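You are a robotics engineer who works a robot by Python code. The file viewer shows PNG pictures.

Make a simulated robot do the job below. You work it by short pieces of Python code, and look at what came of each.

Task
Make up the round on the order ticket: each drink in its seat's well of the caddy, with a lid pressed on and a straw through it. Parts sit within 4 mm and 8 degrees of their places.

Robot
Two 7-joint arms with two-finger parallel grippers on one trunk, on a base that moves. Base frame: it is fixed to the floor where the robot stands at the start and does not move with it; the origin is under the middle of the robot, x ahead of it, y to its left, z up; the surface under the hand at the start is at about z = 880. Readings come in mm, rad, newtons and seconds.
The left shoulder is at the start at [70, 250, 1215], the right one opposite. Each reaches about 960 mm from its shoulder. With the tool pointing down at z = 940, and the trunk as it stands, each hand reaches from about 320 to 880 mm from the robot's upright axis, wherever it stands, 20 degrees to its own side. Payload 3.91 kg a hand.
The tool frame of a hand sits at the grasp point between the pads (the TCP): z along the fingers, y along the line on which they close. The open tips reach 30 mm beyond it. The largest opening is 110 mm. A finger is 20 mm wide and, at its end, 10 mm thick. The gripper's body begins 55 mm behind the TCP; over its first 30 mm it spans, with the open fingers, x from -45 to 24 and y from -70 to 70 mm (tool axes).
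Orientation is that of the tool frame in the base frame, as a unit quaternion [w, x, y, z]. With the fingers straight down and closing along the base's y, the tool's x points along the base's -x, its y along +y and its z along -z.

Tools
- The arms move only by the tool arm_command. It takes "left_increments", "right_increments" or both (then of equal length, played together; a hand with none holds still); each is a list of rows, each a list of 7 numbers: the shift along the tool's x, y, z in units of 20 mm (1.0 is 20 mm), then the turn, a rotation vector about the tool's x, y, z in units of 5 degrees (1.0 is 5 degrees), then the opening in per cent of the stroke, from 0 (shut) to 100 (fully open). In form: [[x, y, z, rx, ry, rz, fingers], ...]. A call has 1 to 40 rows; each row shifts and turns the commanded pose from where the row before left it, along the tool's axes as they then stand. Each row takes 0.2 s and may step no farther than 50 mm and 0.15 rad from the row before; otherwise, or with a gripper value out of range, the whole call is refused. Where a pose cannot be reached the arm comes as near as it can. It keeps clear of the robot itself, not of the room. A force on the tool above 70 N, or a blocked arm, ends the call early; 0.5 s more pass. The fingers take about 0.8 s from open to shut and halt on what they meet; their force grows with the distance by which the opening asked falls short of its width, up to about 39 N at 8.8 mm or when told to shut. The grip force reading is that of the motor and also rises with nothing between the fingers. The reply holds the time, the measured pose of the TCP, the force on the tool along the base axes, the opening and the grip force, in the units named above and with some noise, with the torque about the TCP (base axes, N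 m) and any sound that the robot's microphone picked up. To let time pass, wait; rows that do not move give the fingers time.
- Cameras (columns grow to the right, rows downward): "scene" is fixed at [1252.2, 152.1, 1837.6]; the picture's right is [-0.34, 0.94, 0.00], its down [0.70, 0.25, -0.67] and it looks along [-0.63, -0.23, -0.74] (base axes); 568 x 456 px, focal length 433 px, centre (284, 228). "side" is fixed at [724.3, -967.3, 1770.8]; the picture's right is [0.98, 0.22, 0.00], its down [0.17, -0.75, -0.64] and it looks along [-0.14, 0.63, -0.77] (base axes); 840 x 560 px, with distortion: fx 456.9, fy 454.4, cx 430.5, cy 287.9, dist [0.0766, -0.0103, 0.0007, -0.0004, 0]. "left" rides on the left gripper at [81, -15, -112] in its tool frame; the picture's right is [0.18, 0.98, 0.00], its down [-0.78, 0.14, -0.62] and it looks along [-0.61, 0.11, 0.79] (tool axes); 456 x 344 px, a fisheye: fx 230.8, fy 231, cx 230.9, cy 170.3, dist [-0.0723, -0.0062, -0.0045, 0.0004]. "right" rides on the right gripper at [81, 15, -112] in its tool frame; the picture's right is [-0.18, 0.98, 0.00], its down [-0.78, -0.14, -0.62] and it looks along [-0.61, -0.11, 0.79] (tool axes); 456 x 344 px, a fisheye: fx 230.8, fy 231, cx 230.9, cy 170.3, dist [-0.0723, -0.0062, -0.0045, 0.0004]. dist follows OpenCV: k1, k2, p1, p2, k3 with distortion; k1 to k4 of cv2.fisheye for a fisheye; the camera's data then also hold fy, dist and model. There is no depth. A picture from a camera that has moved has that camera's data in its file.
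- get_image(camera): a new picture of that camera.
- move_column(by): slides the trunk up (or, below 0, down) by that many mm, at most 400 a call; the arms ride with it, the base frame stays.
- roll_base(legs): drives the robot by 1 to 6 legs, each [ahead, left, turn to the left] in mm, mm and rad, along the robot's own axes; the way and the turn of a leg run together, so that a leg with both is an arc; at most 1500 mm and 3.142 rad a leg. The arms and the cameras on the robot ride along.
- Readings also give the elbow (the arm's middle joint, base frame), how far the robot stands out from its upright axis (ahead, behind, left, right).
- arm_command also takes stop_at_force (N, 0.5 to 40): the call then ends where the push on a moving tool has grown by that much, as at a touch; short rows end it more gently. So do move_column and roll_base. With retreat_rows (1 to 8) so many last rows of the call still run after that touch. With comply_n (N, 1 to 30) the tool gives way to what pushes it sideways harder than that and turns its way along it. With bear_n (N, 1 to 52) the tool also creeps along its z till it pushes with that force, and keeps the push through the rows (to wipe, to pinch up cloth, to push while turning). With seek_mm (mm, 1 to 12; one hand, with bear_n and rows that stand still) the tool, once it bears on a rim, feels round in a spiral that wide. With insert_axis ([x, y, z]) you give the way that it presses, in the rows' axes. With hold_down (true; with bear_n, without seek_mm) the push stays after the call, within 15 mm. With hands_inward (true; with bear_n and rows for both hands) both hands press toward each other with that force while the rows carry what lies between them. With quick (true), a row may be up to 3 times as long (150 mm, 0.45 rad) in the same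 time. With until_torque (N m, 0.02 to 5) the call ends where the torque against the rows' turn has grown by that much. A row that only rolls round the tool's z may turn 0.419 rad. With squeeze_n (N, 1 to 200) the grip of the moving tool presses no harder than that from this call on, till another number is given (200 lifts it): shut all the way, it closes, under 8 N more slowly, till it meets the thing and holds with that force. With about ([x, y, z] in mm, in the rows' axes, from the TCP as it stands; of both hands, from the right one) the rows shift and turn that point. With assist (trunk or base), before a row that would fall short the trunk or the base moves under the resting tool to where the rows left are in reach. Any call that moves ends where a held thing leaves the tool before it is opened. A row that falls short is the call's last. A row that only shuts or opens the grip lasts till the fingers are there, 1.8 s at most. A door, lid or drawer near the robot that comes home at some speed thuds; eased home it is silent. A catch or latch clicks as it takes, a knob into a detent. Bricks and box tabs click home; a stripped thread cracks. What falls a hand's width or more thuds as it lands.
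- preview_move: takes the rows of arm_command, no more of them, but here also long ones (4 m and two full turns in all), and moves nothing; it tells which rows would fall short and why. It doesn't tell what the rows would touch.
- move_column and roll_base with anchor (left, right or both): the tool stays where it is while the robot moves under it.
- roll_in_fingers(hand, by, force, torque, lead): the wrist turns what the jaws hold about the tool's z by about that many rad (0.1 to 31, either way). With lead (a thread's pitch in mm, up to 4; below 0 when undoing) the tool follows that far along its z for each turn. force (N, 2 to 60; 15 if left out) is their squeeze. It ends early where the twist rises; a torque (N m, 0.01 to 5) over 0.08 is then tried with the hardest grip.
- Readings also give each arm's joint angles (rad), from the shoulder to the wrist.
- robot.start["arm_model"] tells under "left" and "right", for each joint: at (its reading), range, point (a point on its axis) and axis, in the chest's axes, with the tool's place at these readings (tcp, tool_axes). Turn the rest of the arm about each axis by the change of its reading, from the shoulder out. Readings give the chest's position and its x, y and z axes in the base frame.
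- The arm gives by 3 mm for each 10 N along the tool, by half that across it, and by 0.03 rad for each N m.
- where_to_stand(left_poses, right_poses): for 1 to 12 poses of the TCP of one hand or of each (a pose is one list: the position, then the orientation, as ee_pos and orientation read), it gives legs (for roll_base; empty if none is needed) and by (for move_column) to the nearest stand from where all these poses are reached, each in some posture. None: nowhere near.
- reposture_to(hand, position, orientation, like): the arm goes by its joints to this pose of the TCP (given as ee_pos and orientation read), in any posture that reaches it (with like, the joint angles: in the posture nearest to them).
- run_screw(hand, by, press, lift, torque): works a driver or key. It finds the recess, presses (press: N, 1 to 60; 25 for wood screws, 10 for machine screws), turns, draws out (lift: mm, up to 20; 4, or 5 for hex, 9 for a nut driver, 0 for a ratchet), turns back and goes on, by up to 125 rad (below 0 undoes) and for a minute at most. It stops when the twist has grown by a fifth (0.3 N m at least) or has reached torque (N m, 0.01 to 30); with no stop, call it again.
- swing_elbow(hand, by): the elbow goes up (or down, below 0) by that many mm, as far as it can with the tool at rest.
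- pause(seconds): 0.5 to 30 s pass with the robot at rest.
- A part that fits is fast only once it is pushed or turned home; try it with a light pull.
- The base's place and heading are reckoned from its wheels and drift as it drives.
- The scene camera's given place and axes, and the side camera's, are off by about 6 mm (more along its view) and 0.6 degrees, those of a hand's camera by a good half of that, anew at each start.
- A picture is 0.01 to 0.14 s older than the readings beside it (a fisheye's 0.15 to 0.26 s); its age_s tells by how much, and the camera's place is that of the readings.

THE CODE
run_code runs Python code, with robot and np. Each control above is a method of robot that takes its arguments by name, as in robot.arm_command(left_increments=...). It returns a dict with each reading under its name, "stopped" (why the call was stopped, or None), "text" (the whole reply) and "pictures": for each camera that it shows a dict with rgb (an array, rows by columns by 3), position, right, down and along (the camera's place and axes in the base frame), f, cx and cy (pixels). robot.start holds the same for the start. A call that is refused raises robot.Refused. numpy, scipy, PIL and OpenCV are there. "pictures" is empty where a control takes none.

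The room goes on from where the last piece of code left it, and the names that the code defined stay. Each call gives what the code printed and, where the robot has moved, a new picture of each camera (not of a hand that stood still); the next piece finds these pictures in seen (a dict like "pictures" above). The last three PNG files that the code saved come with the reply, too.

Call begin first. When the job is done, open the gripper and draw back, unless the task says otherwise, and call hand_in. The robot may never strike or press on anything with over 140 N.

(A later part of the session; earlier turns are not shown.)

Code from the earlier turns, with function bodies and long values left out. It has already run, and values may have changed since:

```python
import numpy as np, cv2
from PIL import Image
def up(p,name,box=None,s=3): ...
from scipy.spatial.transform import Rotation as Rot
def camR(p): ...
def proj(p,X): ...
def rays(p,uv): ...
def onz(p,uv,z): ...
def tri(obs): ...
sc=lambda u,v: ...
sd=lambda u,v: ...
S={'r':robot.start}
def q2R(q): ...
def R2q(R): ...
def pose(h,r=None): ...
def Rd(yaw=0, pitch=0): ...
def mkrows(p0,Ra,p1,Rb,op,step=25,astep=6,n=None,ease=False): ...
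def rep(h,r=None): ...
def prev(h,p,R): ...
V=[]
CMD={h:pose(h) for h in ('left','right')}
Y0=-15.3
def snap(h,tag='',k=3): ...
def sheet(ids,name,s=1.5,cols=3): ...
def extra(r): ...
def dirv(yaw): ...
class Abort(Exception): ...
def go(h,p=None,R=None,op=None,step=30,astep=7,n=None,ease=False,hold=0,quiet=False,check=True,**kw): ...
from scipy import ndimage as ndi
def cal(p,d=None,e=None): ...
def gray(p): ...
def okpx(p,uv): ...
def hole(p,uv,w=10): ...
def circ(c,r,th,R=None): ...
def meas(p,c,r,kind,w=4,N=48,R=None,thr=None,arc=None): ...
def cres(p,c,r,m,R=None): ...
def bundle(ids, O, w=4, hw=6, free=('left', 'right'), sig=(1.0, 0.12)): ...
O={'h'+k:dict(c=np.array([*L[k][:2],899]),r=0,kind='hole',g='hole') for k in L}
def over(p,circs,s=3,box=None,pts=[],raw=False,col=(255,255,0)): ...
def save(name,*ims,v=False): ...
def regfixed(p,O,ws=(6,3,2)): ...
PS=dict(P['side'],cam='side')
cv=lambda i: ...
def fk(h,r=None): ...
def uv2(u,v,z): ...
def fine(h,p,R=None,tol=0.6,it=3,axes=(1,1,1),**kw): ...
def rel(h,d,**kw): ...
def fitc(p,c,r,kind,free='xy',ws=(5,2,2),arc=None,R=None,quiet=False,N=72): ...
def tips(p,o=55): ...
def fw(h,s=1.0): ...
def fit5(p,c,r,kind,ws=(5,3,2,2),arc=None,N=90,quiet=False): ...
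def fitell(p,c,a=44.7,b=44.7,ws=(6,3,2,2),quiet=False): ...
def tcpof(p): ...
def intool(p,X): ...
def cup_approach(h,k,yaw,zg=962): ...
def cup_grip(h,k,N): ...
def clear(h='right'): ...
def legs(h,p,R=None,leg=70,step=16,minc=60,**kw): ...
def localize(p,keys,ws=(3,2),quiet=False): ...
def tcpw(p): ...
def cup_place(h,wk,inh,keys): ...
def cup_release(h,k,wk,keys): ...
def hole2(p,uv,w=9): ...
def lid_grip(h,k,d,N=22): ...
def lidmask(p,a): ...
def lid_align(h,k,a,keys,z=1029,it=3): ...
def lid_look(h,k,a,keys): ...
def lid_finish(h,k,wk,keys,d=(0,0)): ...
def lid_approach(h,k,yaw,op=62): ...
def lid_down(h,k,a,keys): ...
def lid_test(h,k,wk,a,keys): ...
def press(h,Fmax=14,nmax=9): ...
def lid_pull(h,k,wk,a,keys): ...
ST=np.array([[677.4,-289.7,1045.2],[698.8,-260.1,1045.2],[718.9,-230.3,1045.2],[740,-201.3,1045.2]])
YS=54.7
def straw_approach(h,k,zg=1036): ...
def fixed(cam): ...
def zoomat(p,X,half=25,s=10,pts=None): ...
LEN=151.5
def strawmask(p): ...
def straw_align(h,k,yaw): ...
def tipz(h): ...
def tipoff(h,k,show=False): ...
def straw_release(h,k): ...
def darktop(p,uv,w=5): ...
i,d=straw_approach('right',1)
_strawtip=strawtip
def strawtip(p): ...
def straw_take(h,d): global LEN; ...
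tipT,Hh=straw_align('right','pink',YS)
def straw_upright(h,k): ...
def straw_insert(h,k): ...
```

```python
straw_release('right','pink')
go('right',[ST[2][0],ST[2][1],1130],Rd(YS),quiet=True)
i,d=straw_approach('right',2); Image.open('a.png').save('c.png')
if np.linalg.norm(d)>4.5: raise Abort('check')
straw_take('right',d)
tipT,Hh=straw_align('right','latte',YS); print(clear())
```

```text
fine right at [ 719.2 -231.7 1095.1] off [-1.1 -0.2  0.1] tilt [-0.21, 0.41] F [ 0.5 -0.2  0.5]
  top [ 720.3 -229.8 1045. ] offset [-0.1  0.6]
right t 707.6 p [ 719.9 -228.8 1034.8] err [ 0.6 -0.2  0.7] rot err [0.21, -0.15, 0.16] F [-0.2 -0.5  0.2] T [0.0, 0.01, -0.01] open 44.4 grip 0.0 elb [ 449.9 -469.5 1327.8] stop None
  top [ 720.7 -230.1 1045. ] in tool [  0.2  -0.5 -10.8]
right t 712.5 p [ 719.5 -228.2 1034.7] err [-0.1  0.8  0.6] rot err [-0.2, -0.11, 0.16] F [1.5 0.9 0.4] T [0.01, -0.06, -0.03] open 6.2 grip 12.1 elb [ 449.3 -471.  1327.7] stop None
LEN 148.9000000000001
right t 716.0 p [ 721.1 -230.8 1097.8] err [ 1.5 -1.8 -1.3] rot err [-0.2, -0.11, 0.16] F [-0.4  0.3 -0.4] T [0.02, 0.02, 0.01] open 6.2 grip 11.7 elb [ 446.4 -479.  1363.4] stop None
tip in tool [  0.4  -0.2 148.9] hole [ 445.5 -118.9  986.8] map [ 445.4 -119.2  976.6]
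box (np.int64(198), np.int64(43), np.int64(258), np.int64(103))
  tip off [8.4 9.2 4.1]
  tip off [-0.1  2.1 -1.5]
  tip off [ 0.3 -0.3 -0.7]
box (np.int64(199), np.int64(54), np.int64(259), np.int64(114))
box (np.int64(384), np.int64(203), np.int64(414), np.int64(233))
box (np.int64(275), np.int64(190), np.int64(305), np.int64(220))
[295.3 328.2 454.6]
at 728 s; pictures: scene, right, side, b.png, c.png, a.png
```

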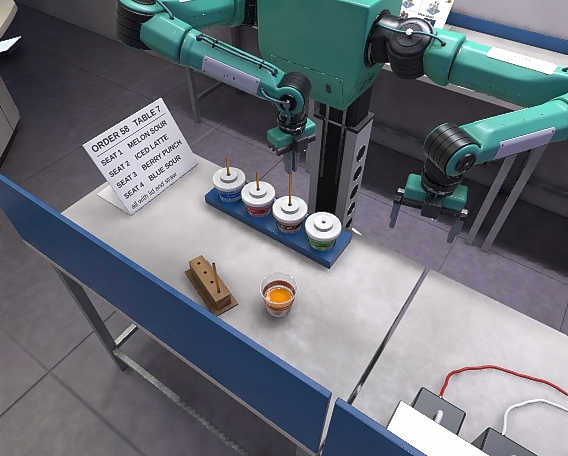

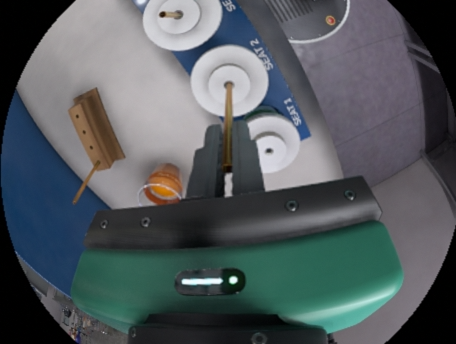

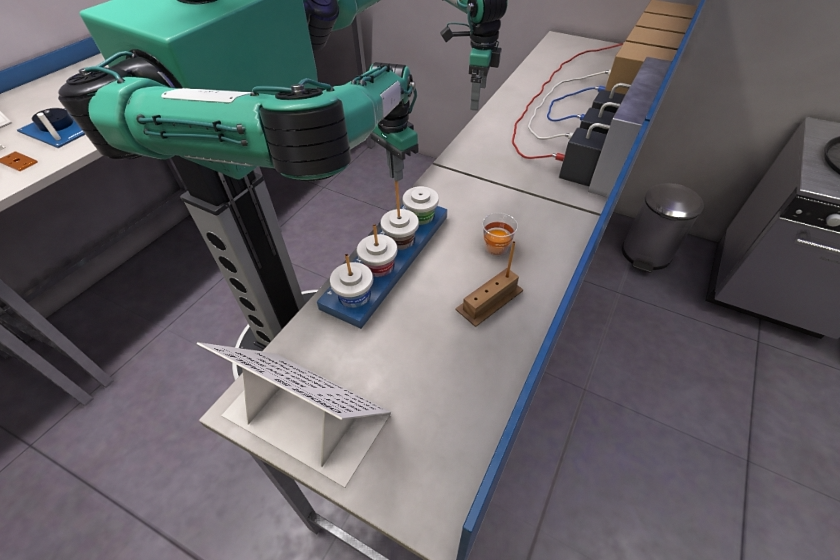

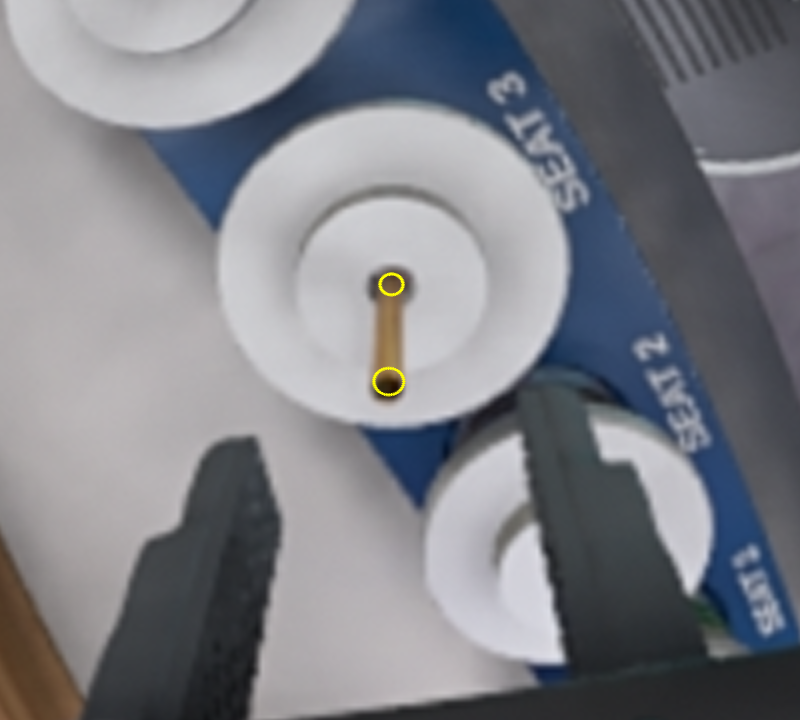

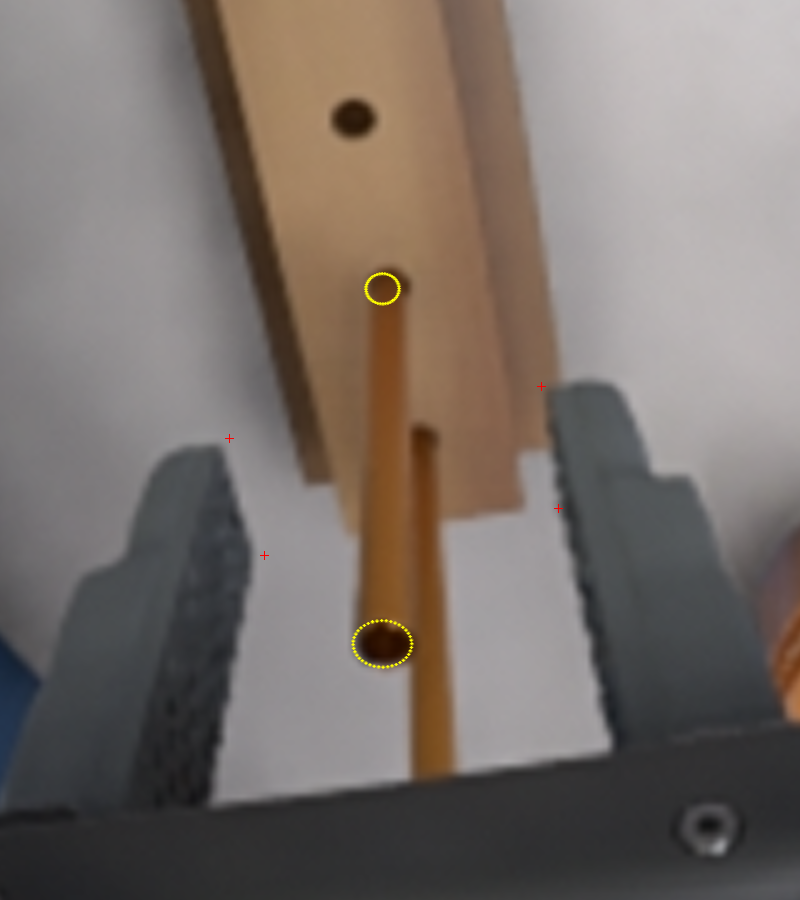

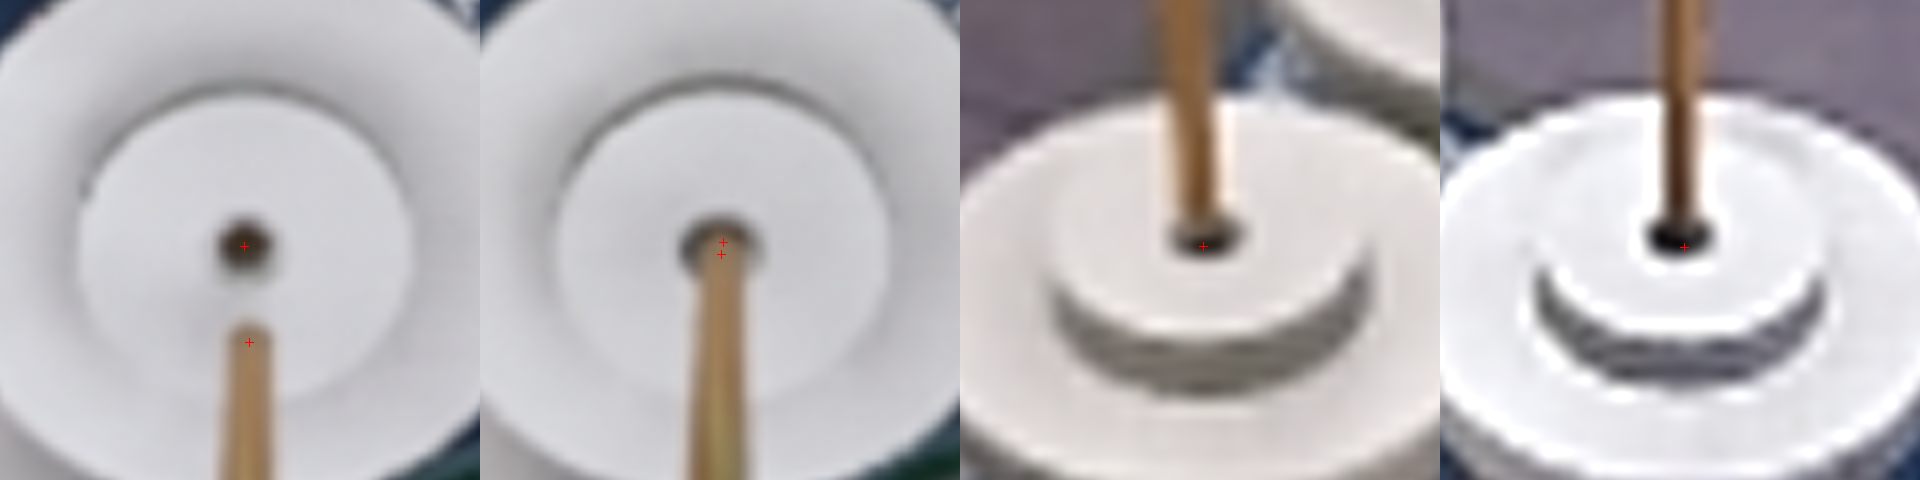

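```python
straw_upright('right','latte'); straw_insert('right','latte')
```

```text
top in tool [  0.2  -0.  -11.1] lean deg [-0.05, 0.05, 0.0]
  tip [ 445.7 -119.2  992.9] off [ 0.2 -0.3] F [0.35, -0.04, -0.25] T [0.02, 0.05, 0.02]
  tip [ 445.5 -119.2  991.8] off [ 0.  -0.3] F [-0.03, 0.27, -0.15] T [0.01, 0.01, 0.01]
box (np.int64(209), np.int64(64), np.int64(249), np.int64(104))
right t 732.6 p [ 445.7 -119.  1136. ] err [ 0.8 -0.6 11.3] rot err [0.15, -0.05, 0.07] F [0.  0.9 0.4] T [0.01, -0.02, -0.02] open 6.2 grip 11.7 elb [ 444.3 -475.1 1431.2] stop stopped in row 9 (right hand): the force on the tool changed by as much as was asked; the commanded pose now lies on the row's line, as far along as the tool got
  >> stopped in row 9 (right hand): the force on the tool changed by as much as was asked; the commanded pose now lies on the row's line, as far along as the tool got
  tip [ 445.4 -119.   985.2] off [-0.1 -0.1] F [0.5, -0.01, -0.54] T [0.02, -0.04, 0.02]
box (np.int64(209), np.int64(66), np.int64(249), np.int64(106))
box (np.int64(379), np.int64(198), np.int64(419), np.int64(238))
Traceback (most recent call last):
  File "code64", line 2, in <module>
    straw_upright('right','latte'); straw_insert('right','latte')
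                                    ~~~~~~~~~~~~^^^^^^^^^^^^^^^^^
  File "code62", line 20, in straw_insert
    raise Abort('caught at the mouth')
Abort: caught at the mouth
at 734 s; pictures: scene, right, side, a.png
```

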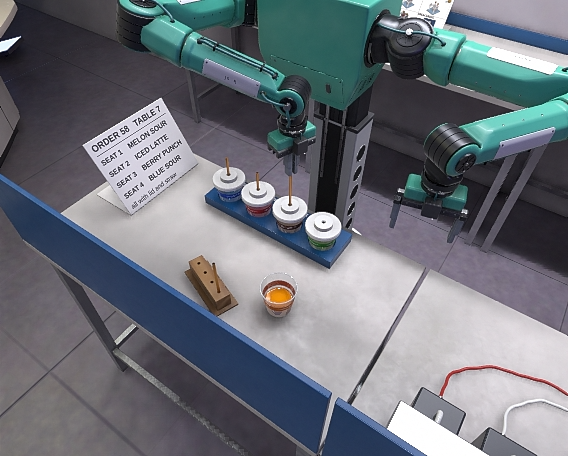

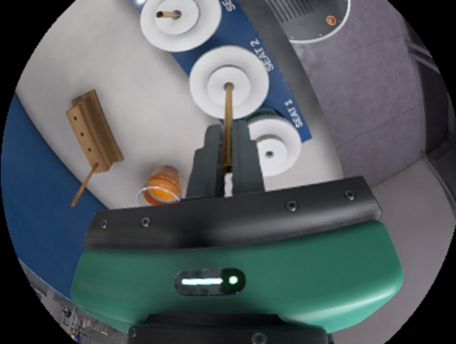

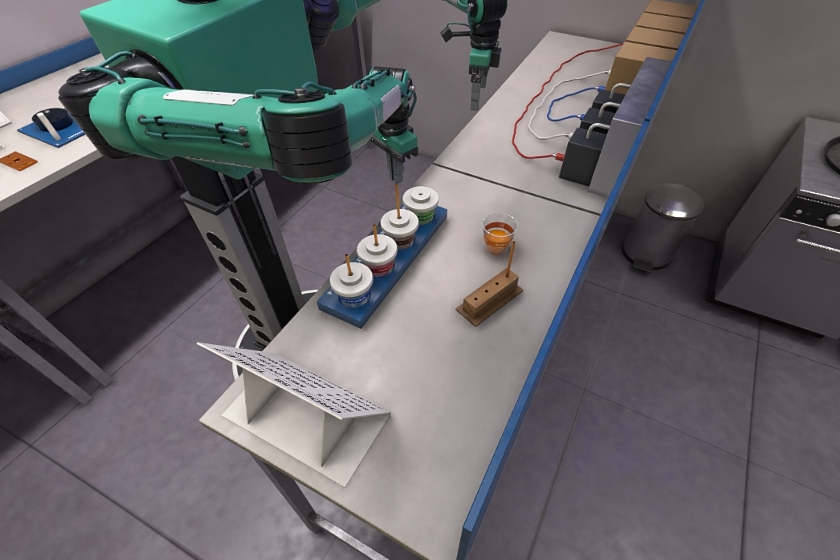

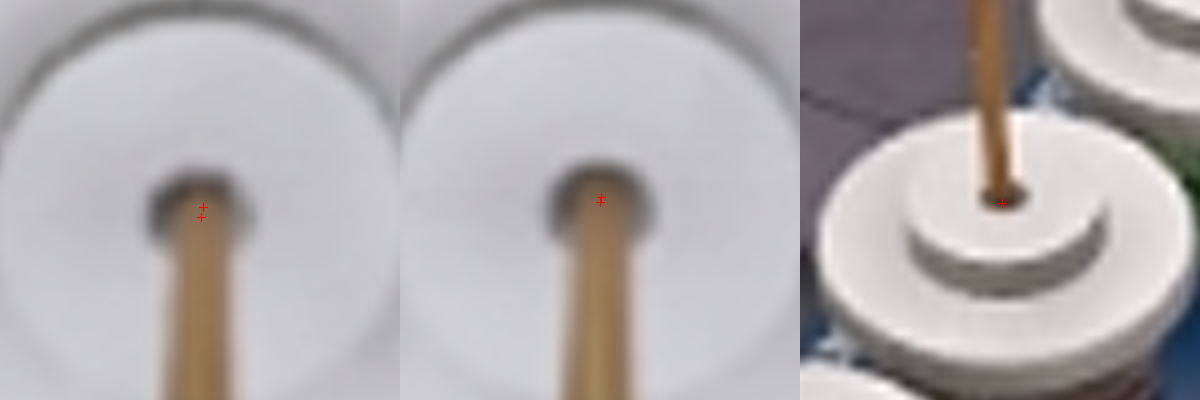

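```python
def feel(h,n=8,Fm=5):
    for k_ in range(n):
        r=rel(h,[0,0,-1],n=1,hold=3,quiet=True); F=np.array(r[h+'_mean force']); print(tipz(h),F,r[h+'_torque'],[l for l in r['text'].split('\n') if 'heard' in l])
        if F[2]>Fm: return False
    return True
ok=feel('right'); tp,p=tipoff('right','latte')
save('a.png',zoomat(p,Hh,20,10,pts=[Hh,tp]),zoomat(fixed('side'),Hh,20,10))
```

```text
[ 446.3 -118.1  985.2] [-0.2  0.5  0.1] [-0.01, -0.02, -0.02] []
[ 445.5 -119.6  983.8] [ 0.  -0.1  0. ] [0.03, -0.04, 0.0] []
[ 445.7 -120.6  982.9] [-0.2  0.4 -0.2] [0.06, -0.02, -0.01] []
[ 446.5 -118.9  981.7] [-0.3  0.4  0.2] [0.08, -0.01, 0.01] []
[ 446.5 -119.   981.7] [-0.1  0.4 -0.1] [0.07, -0.03, -0.03] []
[ 446.2 -121.1  981.1] [ 0.1  0.5 -0.1] [0.09, -0.04, 0.01] []
[ 445.3 -121.1  980. ] [ 0.1  0.4 -0.3] [0.04, -0.04, -0.01] []
[ 445.8 -119.9  979. ] [ 0.   0.1 -0.2] [0.04, 0.0, -0.01] []
  tip [ 446.5 -120.1  978.3] off [ 1.  -1.2] F [-0.15, 0.27, -0.27] T [0.07, 0.03, -0.01]
box (np.int64(210), np.int64(67), np.int64(250), np.int64(107))
box (np.int64(379), np.int64(198), np.int64(419), np.int64(238))
at 742 s; pictures: scene, right, side, a.png
```

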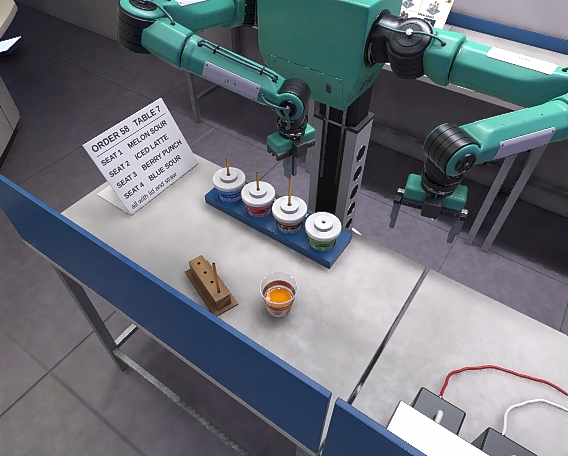

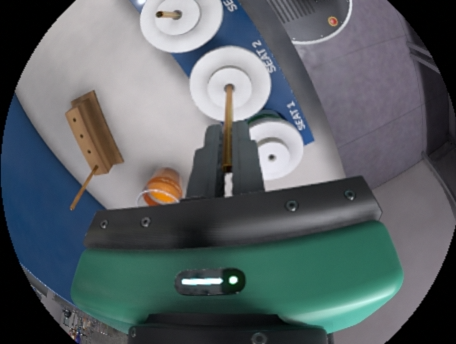

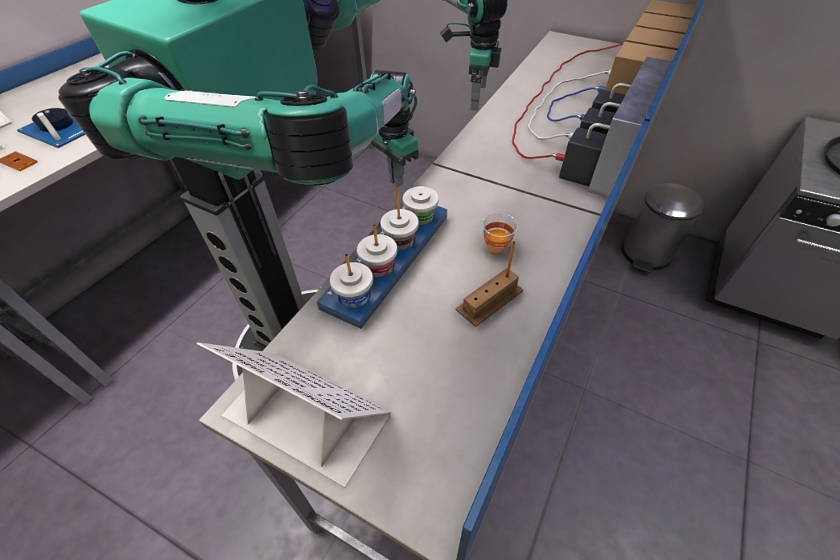

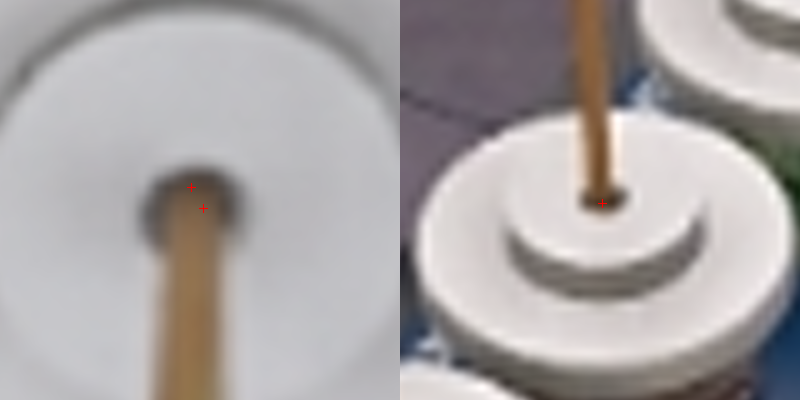

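```python
def straw_bottom(h,k,tp):
    d=Hh[:2]-tp[:2]; rel(h,[*(d*0.7),0],n=1,hold=1,quiet=True)
    r=rel(h,[0,0,900-tp[2]],step=4,stop_at_force=3); print(tipz(h))
    if r['stopped']: raise Abort('early stop')
    r=rel(h,[0,0,-16],step=1,stop_at_force=2.5,quiet=True); tp,p=tipoff(h,k)
    if not r['stopped']: raise Abort('no bottom')
straw_bottom('right','latte',tp); straw_release('right','latte')
go('right',[ST[3][0],ST[3][1],1130],Rd(YS),quiet=True)
i,d=straw_approach('right',3); Image.open('a.png').save('c.png')
if np.linalg.norm(d)>4.5: raise Abort('check')
straw_take('right',d)
tipT,Hh=straw_align('right','green',YS); print(clear(),S['r']['right_joint angles'])
```

```text
right t 746.8 p [ 444.  -119.7 1049.9] err [-1.  -1.5  0.2] rot err [-0.46, -0.11, -0.0] F [ 0.  -0.4  0.3] T [0.02, -0.02, 0.0] open 6.2 grip 11.5 elb [ 451.9 -461.4 1379. ] stop None
[ 444.3 -120.9  901. ]
right t 749.9 p [ 446.3 -118.4 1040.1] err [ 1.3 -0.2  6.4] rot err [-0.46, -0.11, -0.0] F [-0.5  0.2  0.1] T [0.04, -0.01, 0.01] open 6.2 grip 11.5 elb [ 451.1 -462.3 1372.7] stop stopped in row 13 (right hand): the force on the tool changed by as much as was asked; the commanded pose now lies on the row's line, as far along as the tool got
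  >> stopped in row 13 (right hand): the force on the tool changed by as much as was asked; the commanded pose now lies on the row's line, as far along as the tool got
  tip [ 446.  -120.6  890.3] off [ 0.5 -1.7] F [0.34, 0.63, -0.3] T [0.02, 0.0, -0.04]
fine right at [ 743.6 -201.8 1096.7] off [ 1.8 -1.2  1.7] tilt [0.05, 0.15] F [-0.6  0.   0.6]
  top [ 739.6 -201.4 1045. ] offset [-2.6  0.5]
right t 764.2 p [ 739.9 -199.3 1037.7] err [-1.4 -0.4 -0.6] rot err [0.0, -0.0, -0.25] F [ 0.6  0.5 -0.6] T [0.01, 0.01, 0.01] open 44.3 grip 0.1 elb [ 456.4 -430.2 1319.6] stop None
  top [ 740.1 -198.9 1045. ] in tool [ 0.5  0.5 -8. ]
right t 769.4 p [ 738.9 -199.8 1036.7] err [-1.7 -0.9 -1.6] rot err [-0.16, 0.31, -0.1] F [ 0.4 -0.2  0. ] T [-0.01, 0.01, -0.04] open 6.3 grip 11.7 elb [ 456.4 -428.8 1321.3] stop None
LEN 150.9000000000001
right t 772.9 p [ 738.1 -200.  1102. ] err [-2.5 -1.1 -1.3] rot err [-0.16, 0.31, -0.1] F [ 0.5  0.9 -0.2] T [-0.06, 0.02, 0.01] open 6.3 grip 12.1 elb [ 456.6 -438.1 1360.4] stop None
tip in tool [  1.2  -0.3 150.9] hole [475.5 -12.6 986.8] map [475.  -13.3 976.6]
box (np.int64(196), np.int64(44), np.int64(256), np.int64(104))
  tip off [5.4 9.1 5.1]
  tip off [-0.1 -1.6  2.2]
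  tip off [ 0.2  0.8 -0.4]
  tip off [ 0.5  1.5 -1.4]
  tip off [ 0.5  0.6 -1.9]
box (np.int64(198), np.int64(53), np.int64(258), np.int64(113))
box (np.int64(405), np.int64(179), np.int64(435), np.int64(209))
box (np.int64(308), np.int64(207), np.int64(338), np.int64(237))
[316.1 386.2 554.3] [1.778, -0.26, -1.773, 1.621, 1.766, -1.306, 0.613]
at 788 s; pictures: scene, right, side, b.png, c.png, a.png
```

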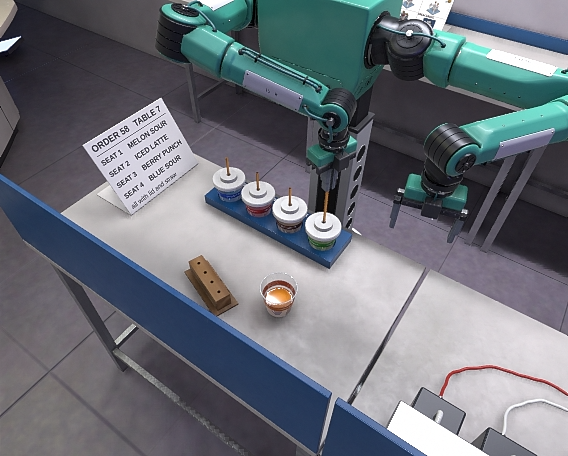

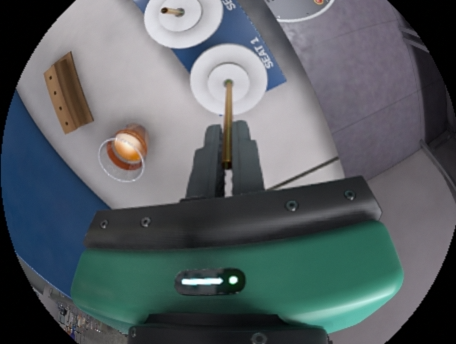

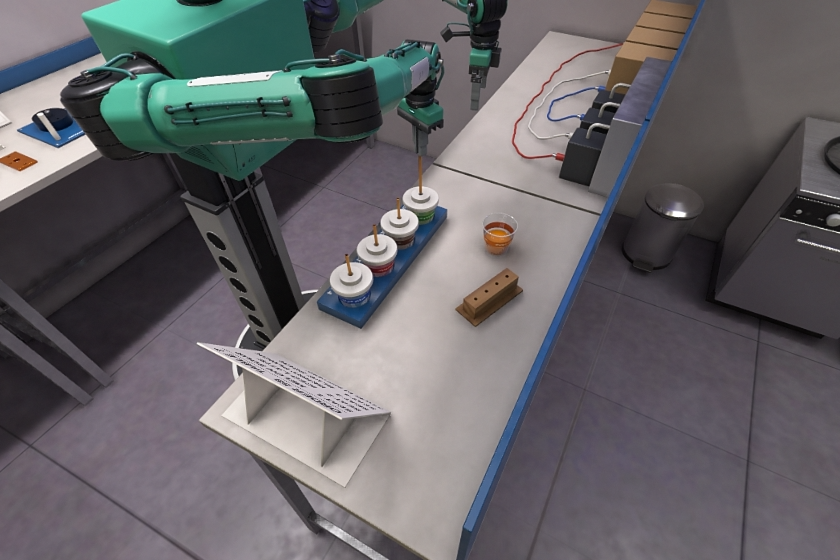

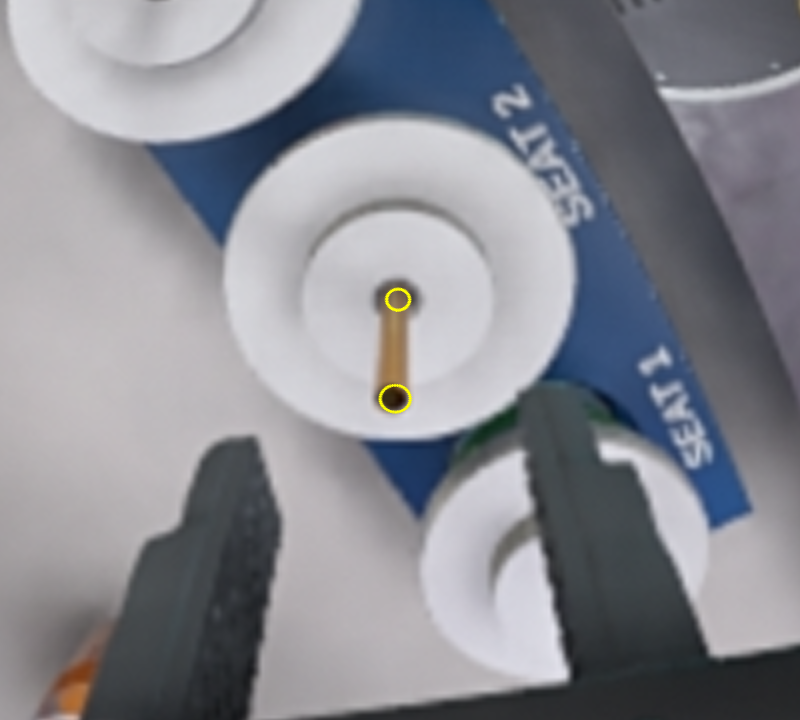

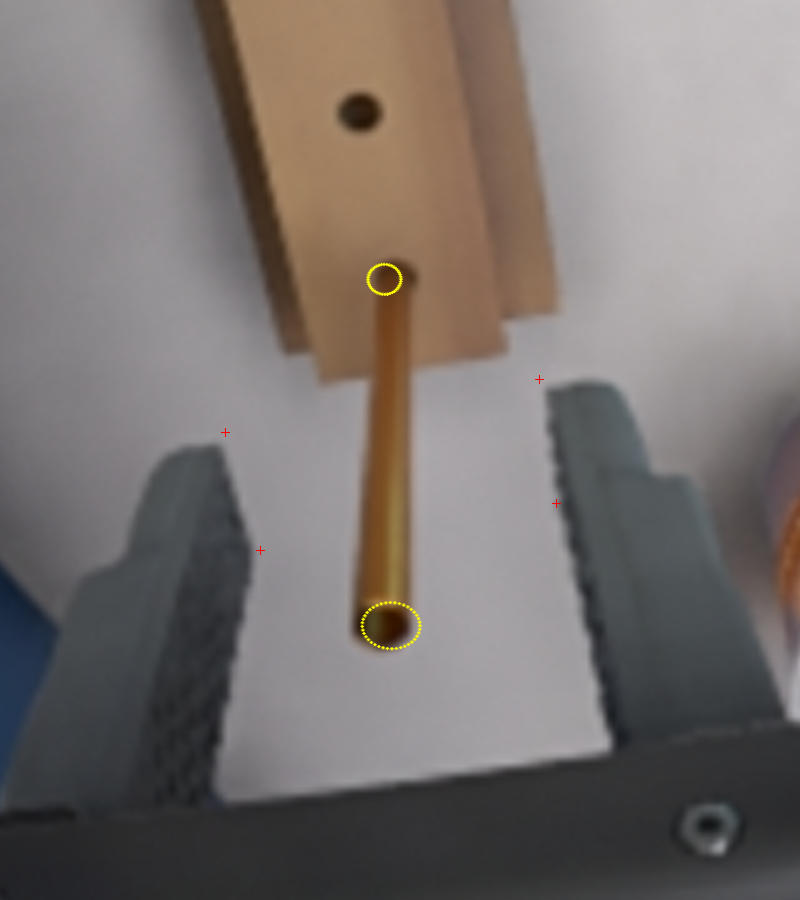

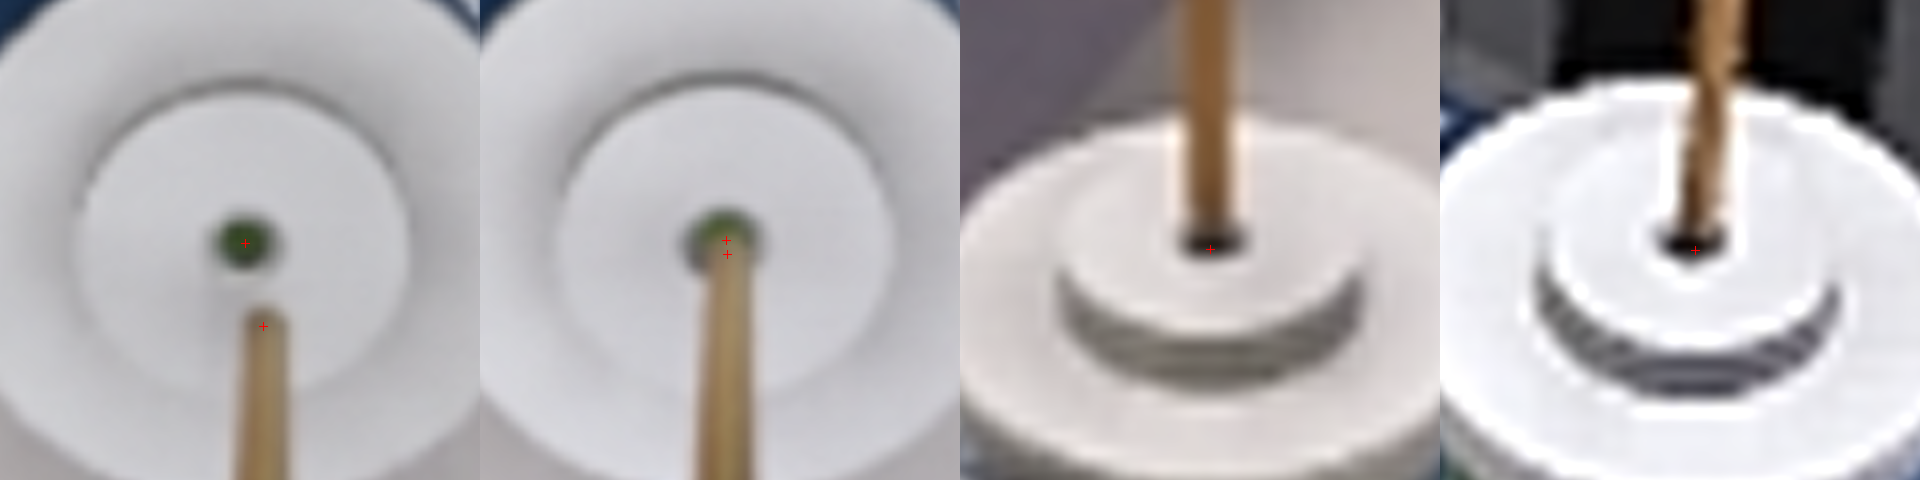

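```python
straw_upright('right','green'); straw_insert('right','green')
```

```text
top in tool [ 1.3 -0.  -9.1] lean deg [-0.08, -0.2, -0.0]
  tip [475.8 -12.1 991.7] off [0.4 0.5] F [-0.08, -0.02, 0.47] T [-0.02, -0.02, -0.01]
  tip [474.4 -13.5 991.8] off [-1.  -0.9] F [-0.11, -0.25, -0.06] T [-0.01, -0.03, -0.02]
  tip [475.  -12.9 991.2] off [-0.5 -0.3] F [-0.12, 0.03, -0.18] T [0.05, -0.05, -0.01]
box (np.int64(208), np.int64(64), np.int64(248), np.int64(104))
  tip [475.4 -12.7 974.8] off [-0.1 -0.1] F [0.13, -0.15, -0.04] T [0.03, -0.03, -0.06]
box (np.int64(208), np.int64(67), np.int64(248), np.int64(107))
box (np.int64(400), np.int64(174), np.int64(440), np.int64(214))
right t 801.4 p [ 476.3  -10.  1047.9] err [-1.5  1.3 -1.4] rot err [0.05, 0.41, -0.19] F [-0.2 -0.1  0.1] T [0.0, 0.0, -0.01] open 6.3 grip 12.2 elb [ 458.7 -359.8 1375.2] stop None
[474.8 -11.  897. ]
right t 803.8 p [ 477.2  -13.  1042.7] err [-0.6 -1.7  9.4] rot err [0.15, 0.46, -0.19] F [ 1.   1.3 -0.3] T [0.05, 0.0, -0.01] open 6.3 grip 11.9 elb [ 457.5 -359.4 1370.3] stop stopped in row 10 (right hand): the force on the tool changed by as much as was asked; the commanded pose now lies on the row's line, as far along as the tool got
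  >> stopped in row 10 (right hand): the force on the tool changed by as much as was asked; the commanded pose now lies on the row's line, as far along as the tool got
  tip [475.2 -13.7 891.2] off [-0.3 -1.2] F [0.15, 0.69, 0.15] T [0.03, -0.03, -0.03]
at 805 s; pictures: scene, right, side, a.png
```

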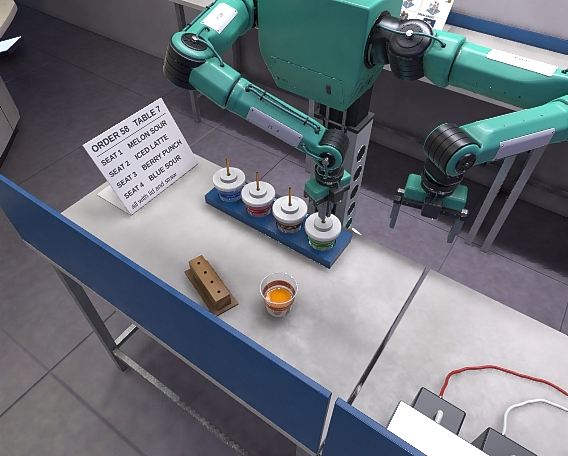

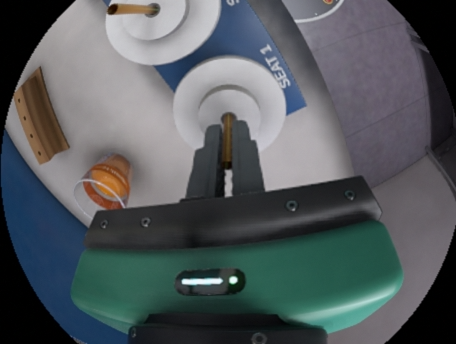

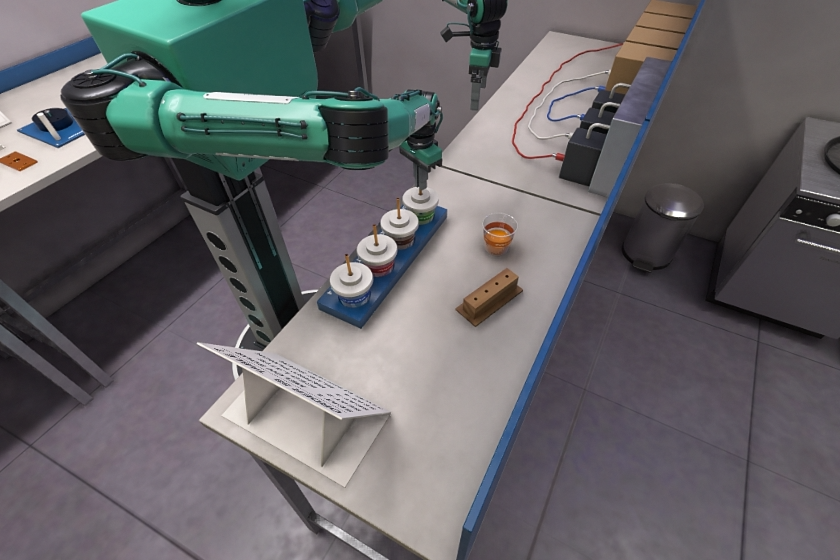

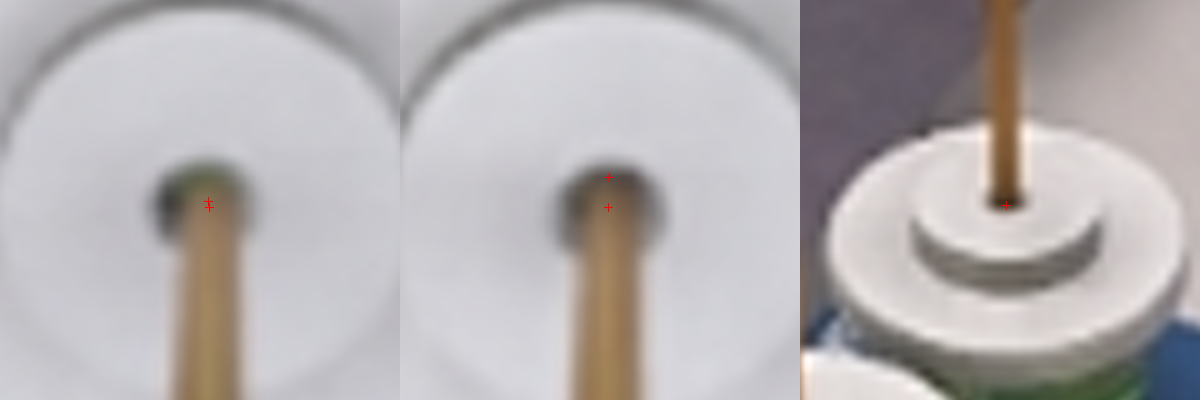

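```python
straw_release('right','green')
go('right',CMD['right'][0]+[0,0,20],op=100,quiet=True)
n0=len(V)
for p_,y in [(uv2(470,50,1150),Y0),(uv2(450,-55,1150),Y0),(uv2(470,-170,1150),Y0),(uv2(540,-120,1150),75)]:
    go('right',p_,Rd(y),quiet=True); snap('right')
go('right',[560,-420,1230],Rd(Y0),quiet=True)
names=['green','latte','pink','blue']; wells=['w1','w2','w3','w4']
PSn=fixed('side'); PCn=fixed('scene')
ids=range(n0,n0+4)
for j in ids: localize(V[j],['top_'+k for k in names]+['orange'],quiet=True)
for k,wk in zip(names,wells):
    c=O['top_'+k]['c']; w=O[wk]['c']; top=np.array([c[0],c[1],1051])
    obs=[(cv(j),darktop(V[j],proj(cv(j),top)[0],5)) for j in ids if okpx(V[j],proj(cv(j),top))[0] and abs(proj(cv(j),top)[0,0]-230)<130]
    X=tri(obs) if len(obs)>1 else (onz(*obs[0],1051),[])
    print(k,'straw top',X[0],np.round(X[1],1),'off well axis',X[0][:2]-w[:2])
    print('   lid off well (side, scene):',fitc(PSn,c,48.1,'down',ws=(2,2),quiet=True)[:2]-w[:2],fitc(PCn,c,48.1,'down',ws=(2,2),quiet=True)[:2]-w[:2])
print('orange moved',fitc(PSn,O['orange']['c'],44.7,'ridge',ws=(3,2),quiet=True)[:2]-O['orange']['c'][:2])
cs=[([*O[w]['c'][:2],976.6],48.1) for w in wells]+[([*O[w]['c'][:2],1051],3) for w in wells]
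save('a.png',over(V[n0+1],cs,3,(0,0,456,230),col=(255,0,255)))
save('b.png',over(PSn,cs,6,(305,175,465,335),col=(255,0,255)),over(PCn,cs,6,(195,130,355,290),col=(255,0,255)))
save('c.png',over(PS,[],2,(180,140,620,560)),over(PSn,[],2,(180,140,620,560)))
```

```text
green straw top [ 474.9  -13.8 1051. ] [] off well axis [ 0.4 -0.7]
   lid off well (side, scene): [0.4 1. ] [ 0.3 -1. ]
latte straw top [ 445.7 -120.4 1049.7] [0.6 0.6 1.2] off well axis [-0.8 -0.8]
   lid off well (side, scene): [-0.5  0.9] [-1.5 -0.4]
pink straw top [ 418.9 -226.  1051.1] [0.2 0.4 0.5] off well axis [0. 0.]
   lid off well (side, scene): [-0.1  0.3] [-0.9 -0.8]
blue straw top [ 390.1 -331.9 1051. ] [] off well axis [-0.7  0.5]
   lid off well (side, scene): [-0.3  0.8] [-1.4 -0.3]
orange moved [-0.3  0.1]
at 826 s; pictures: scene, right, side, a.png, b.png, c.png
```

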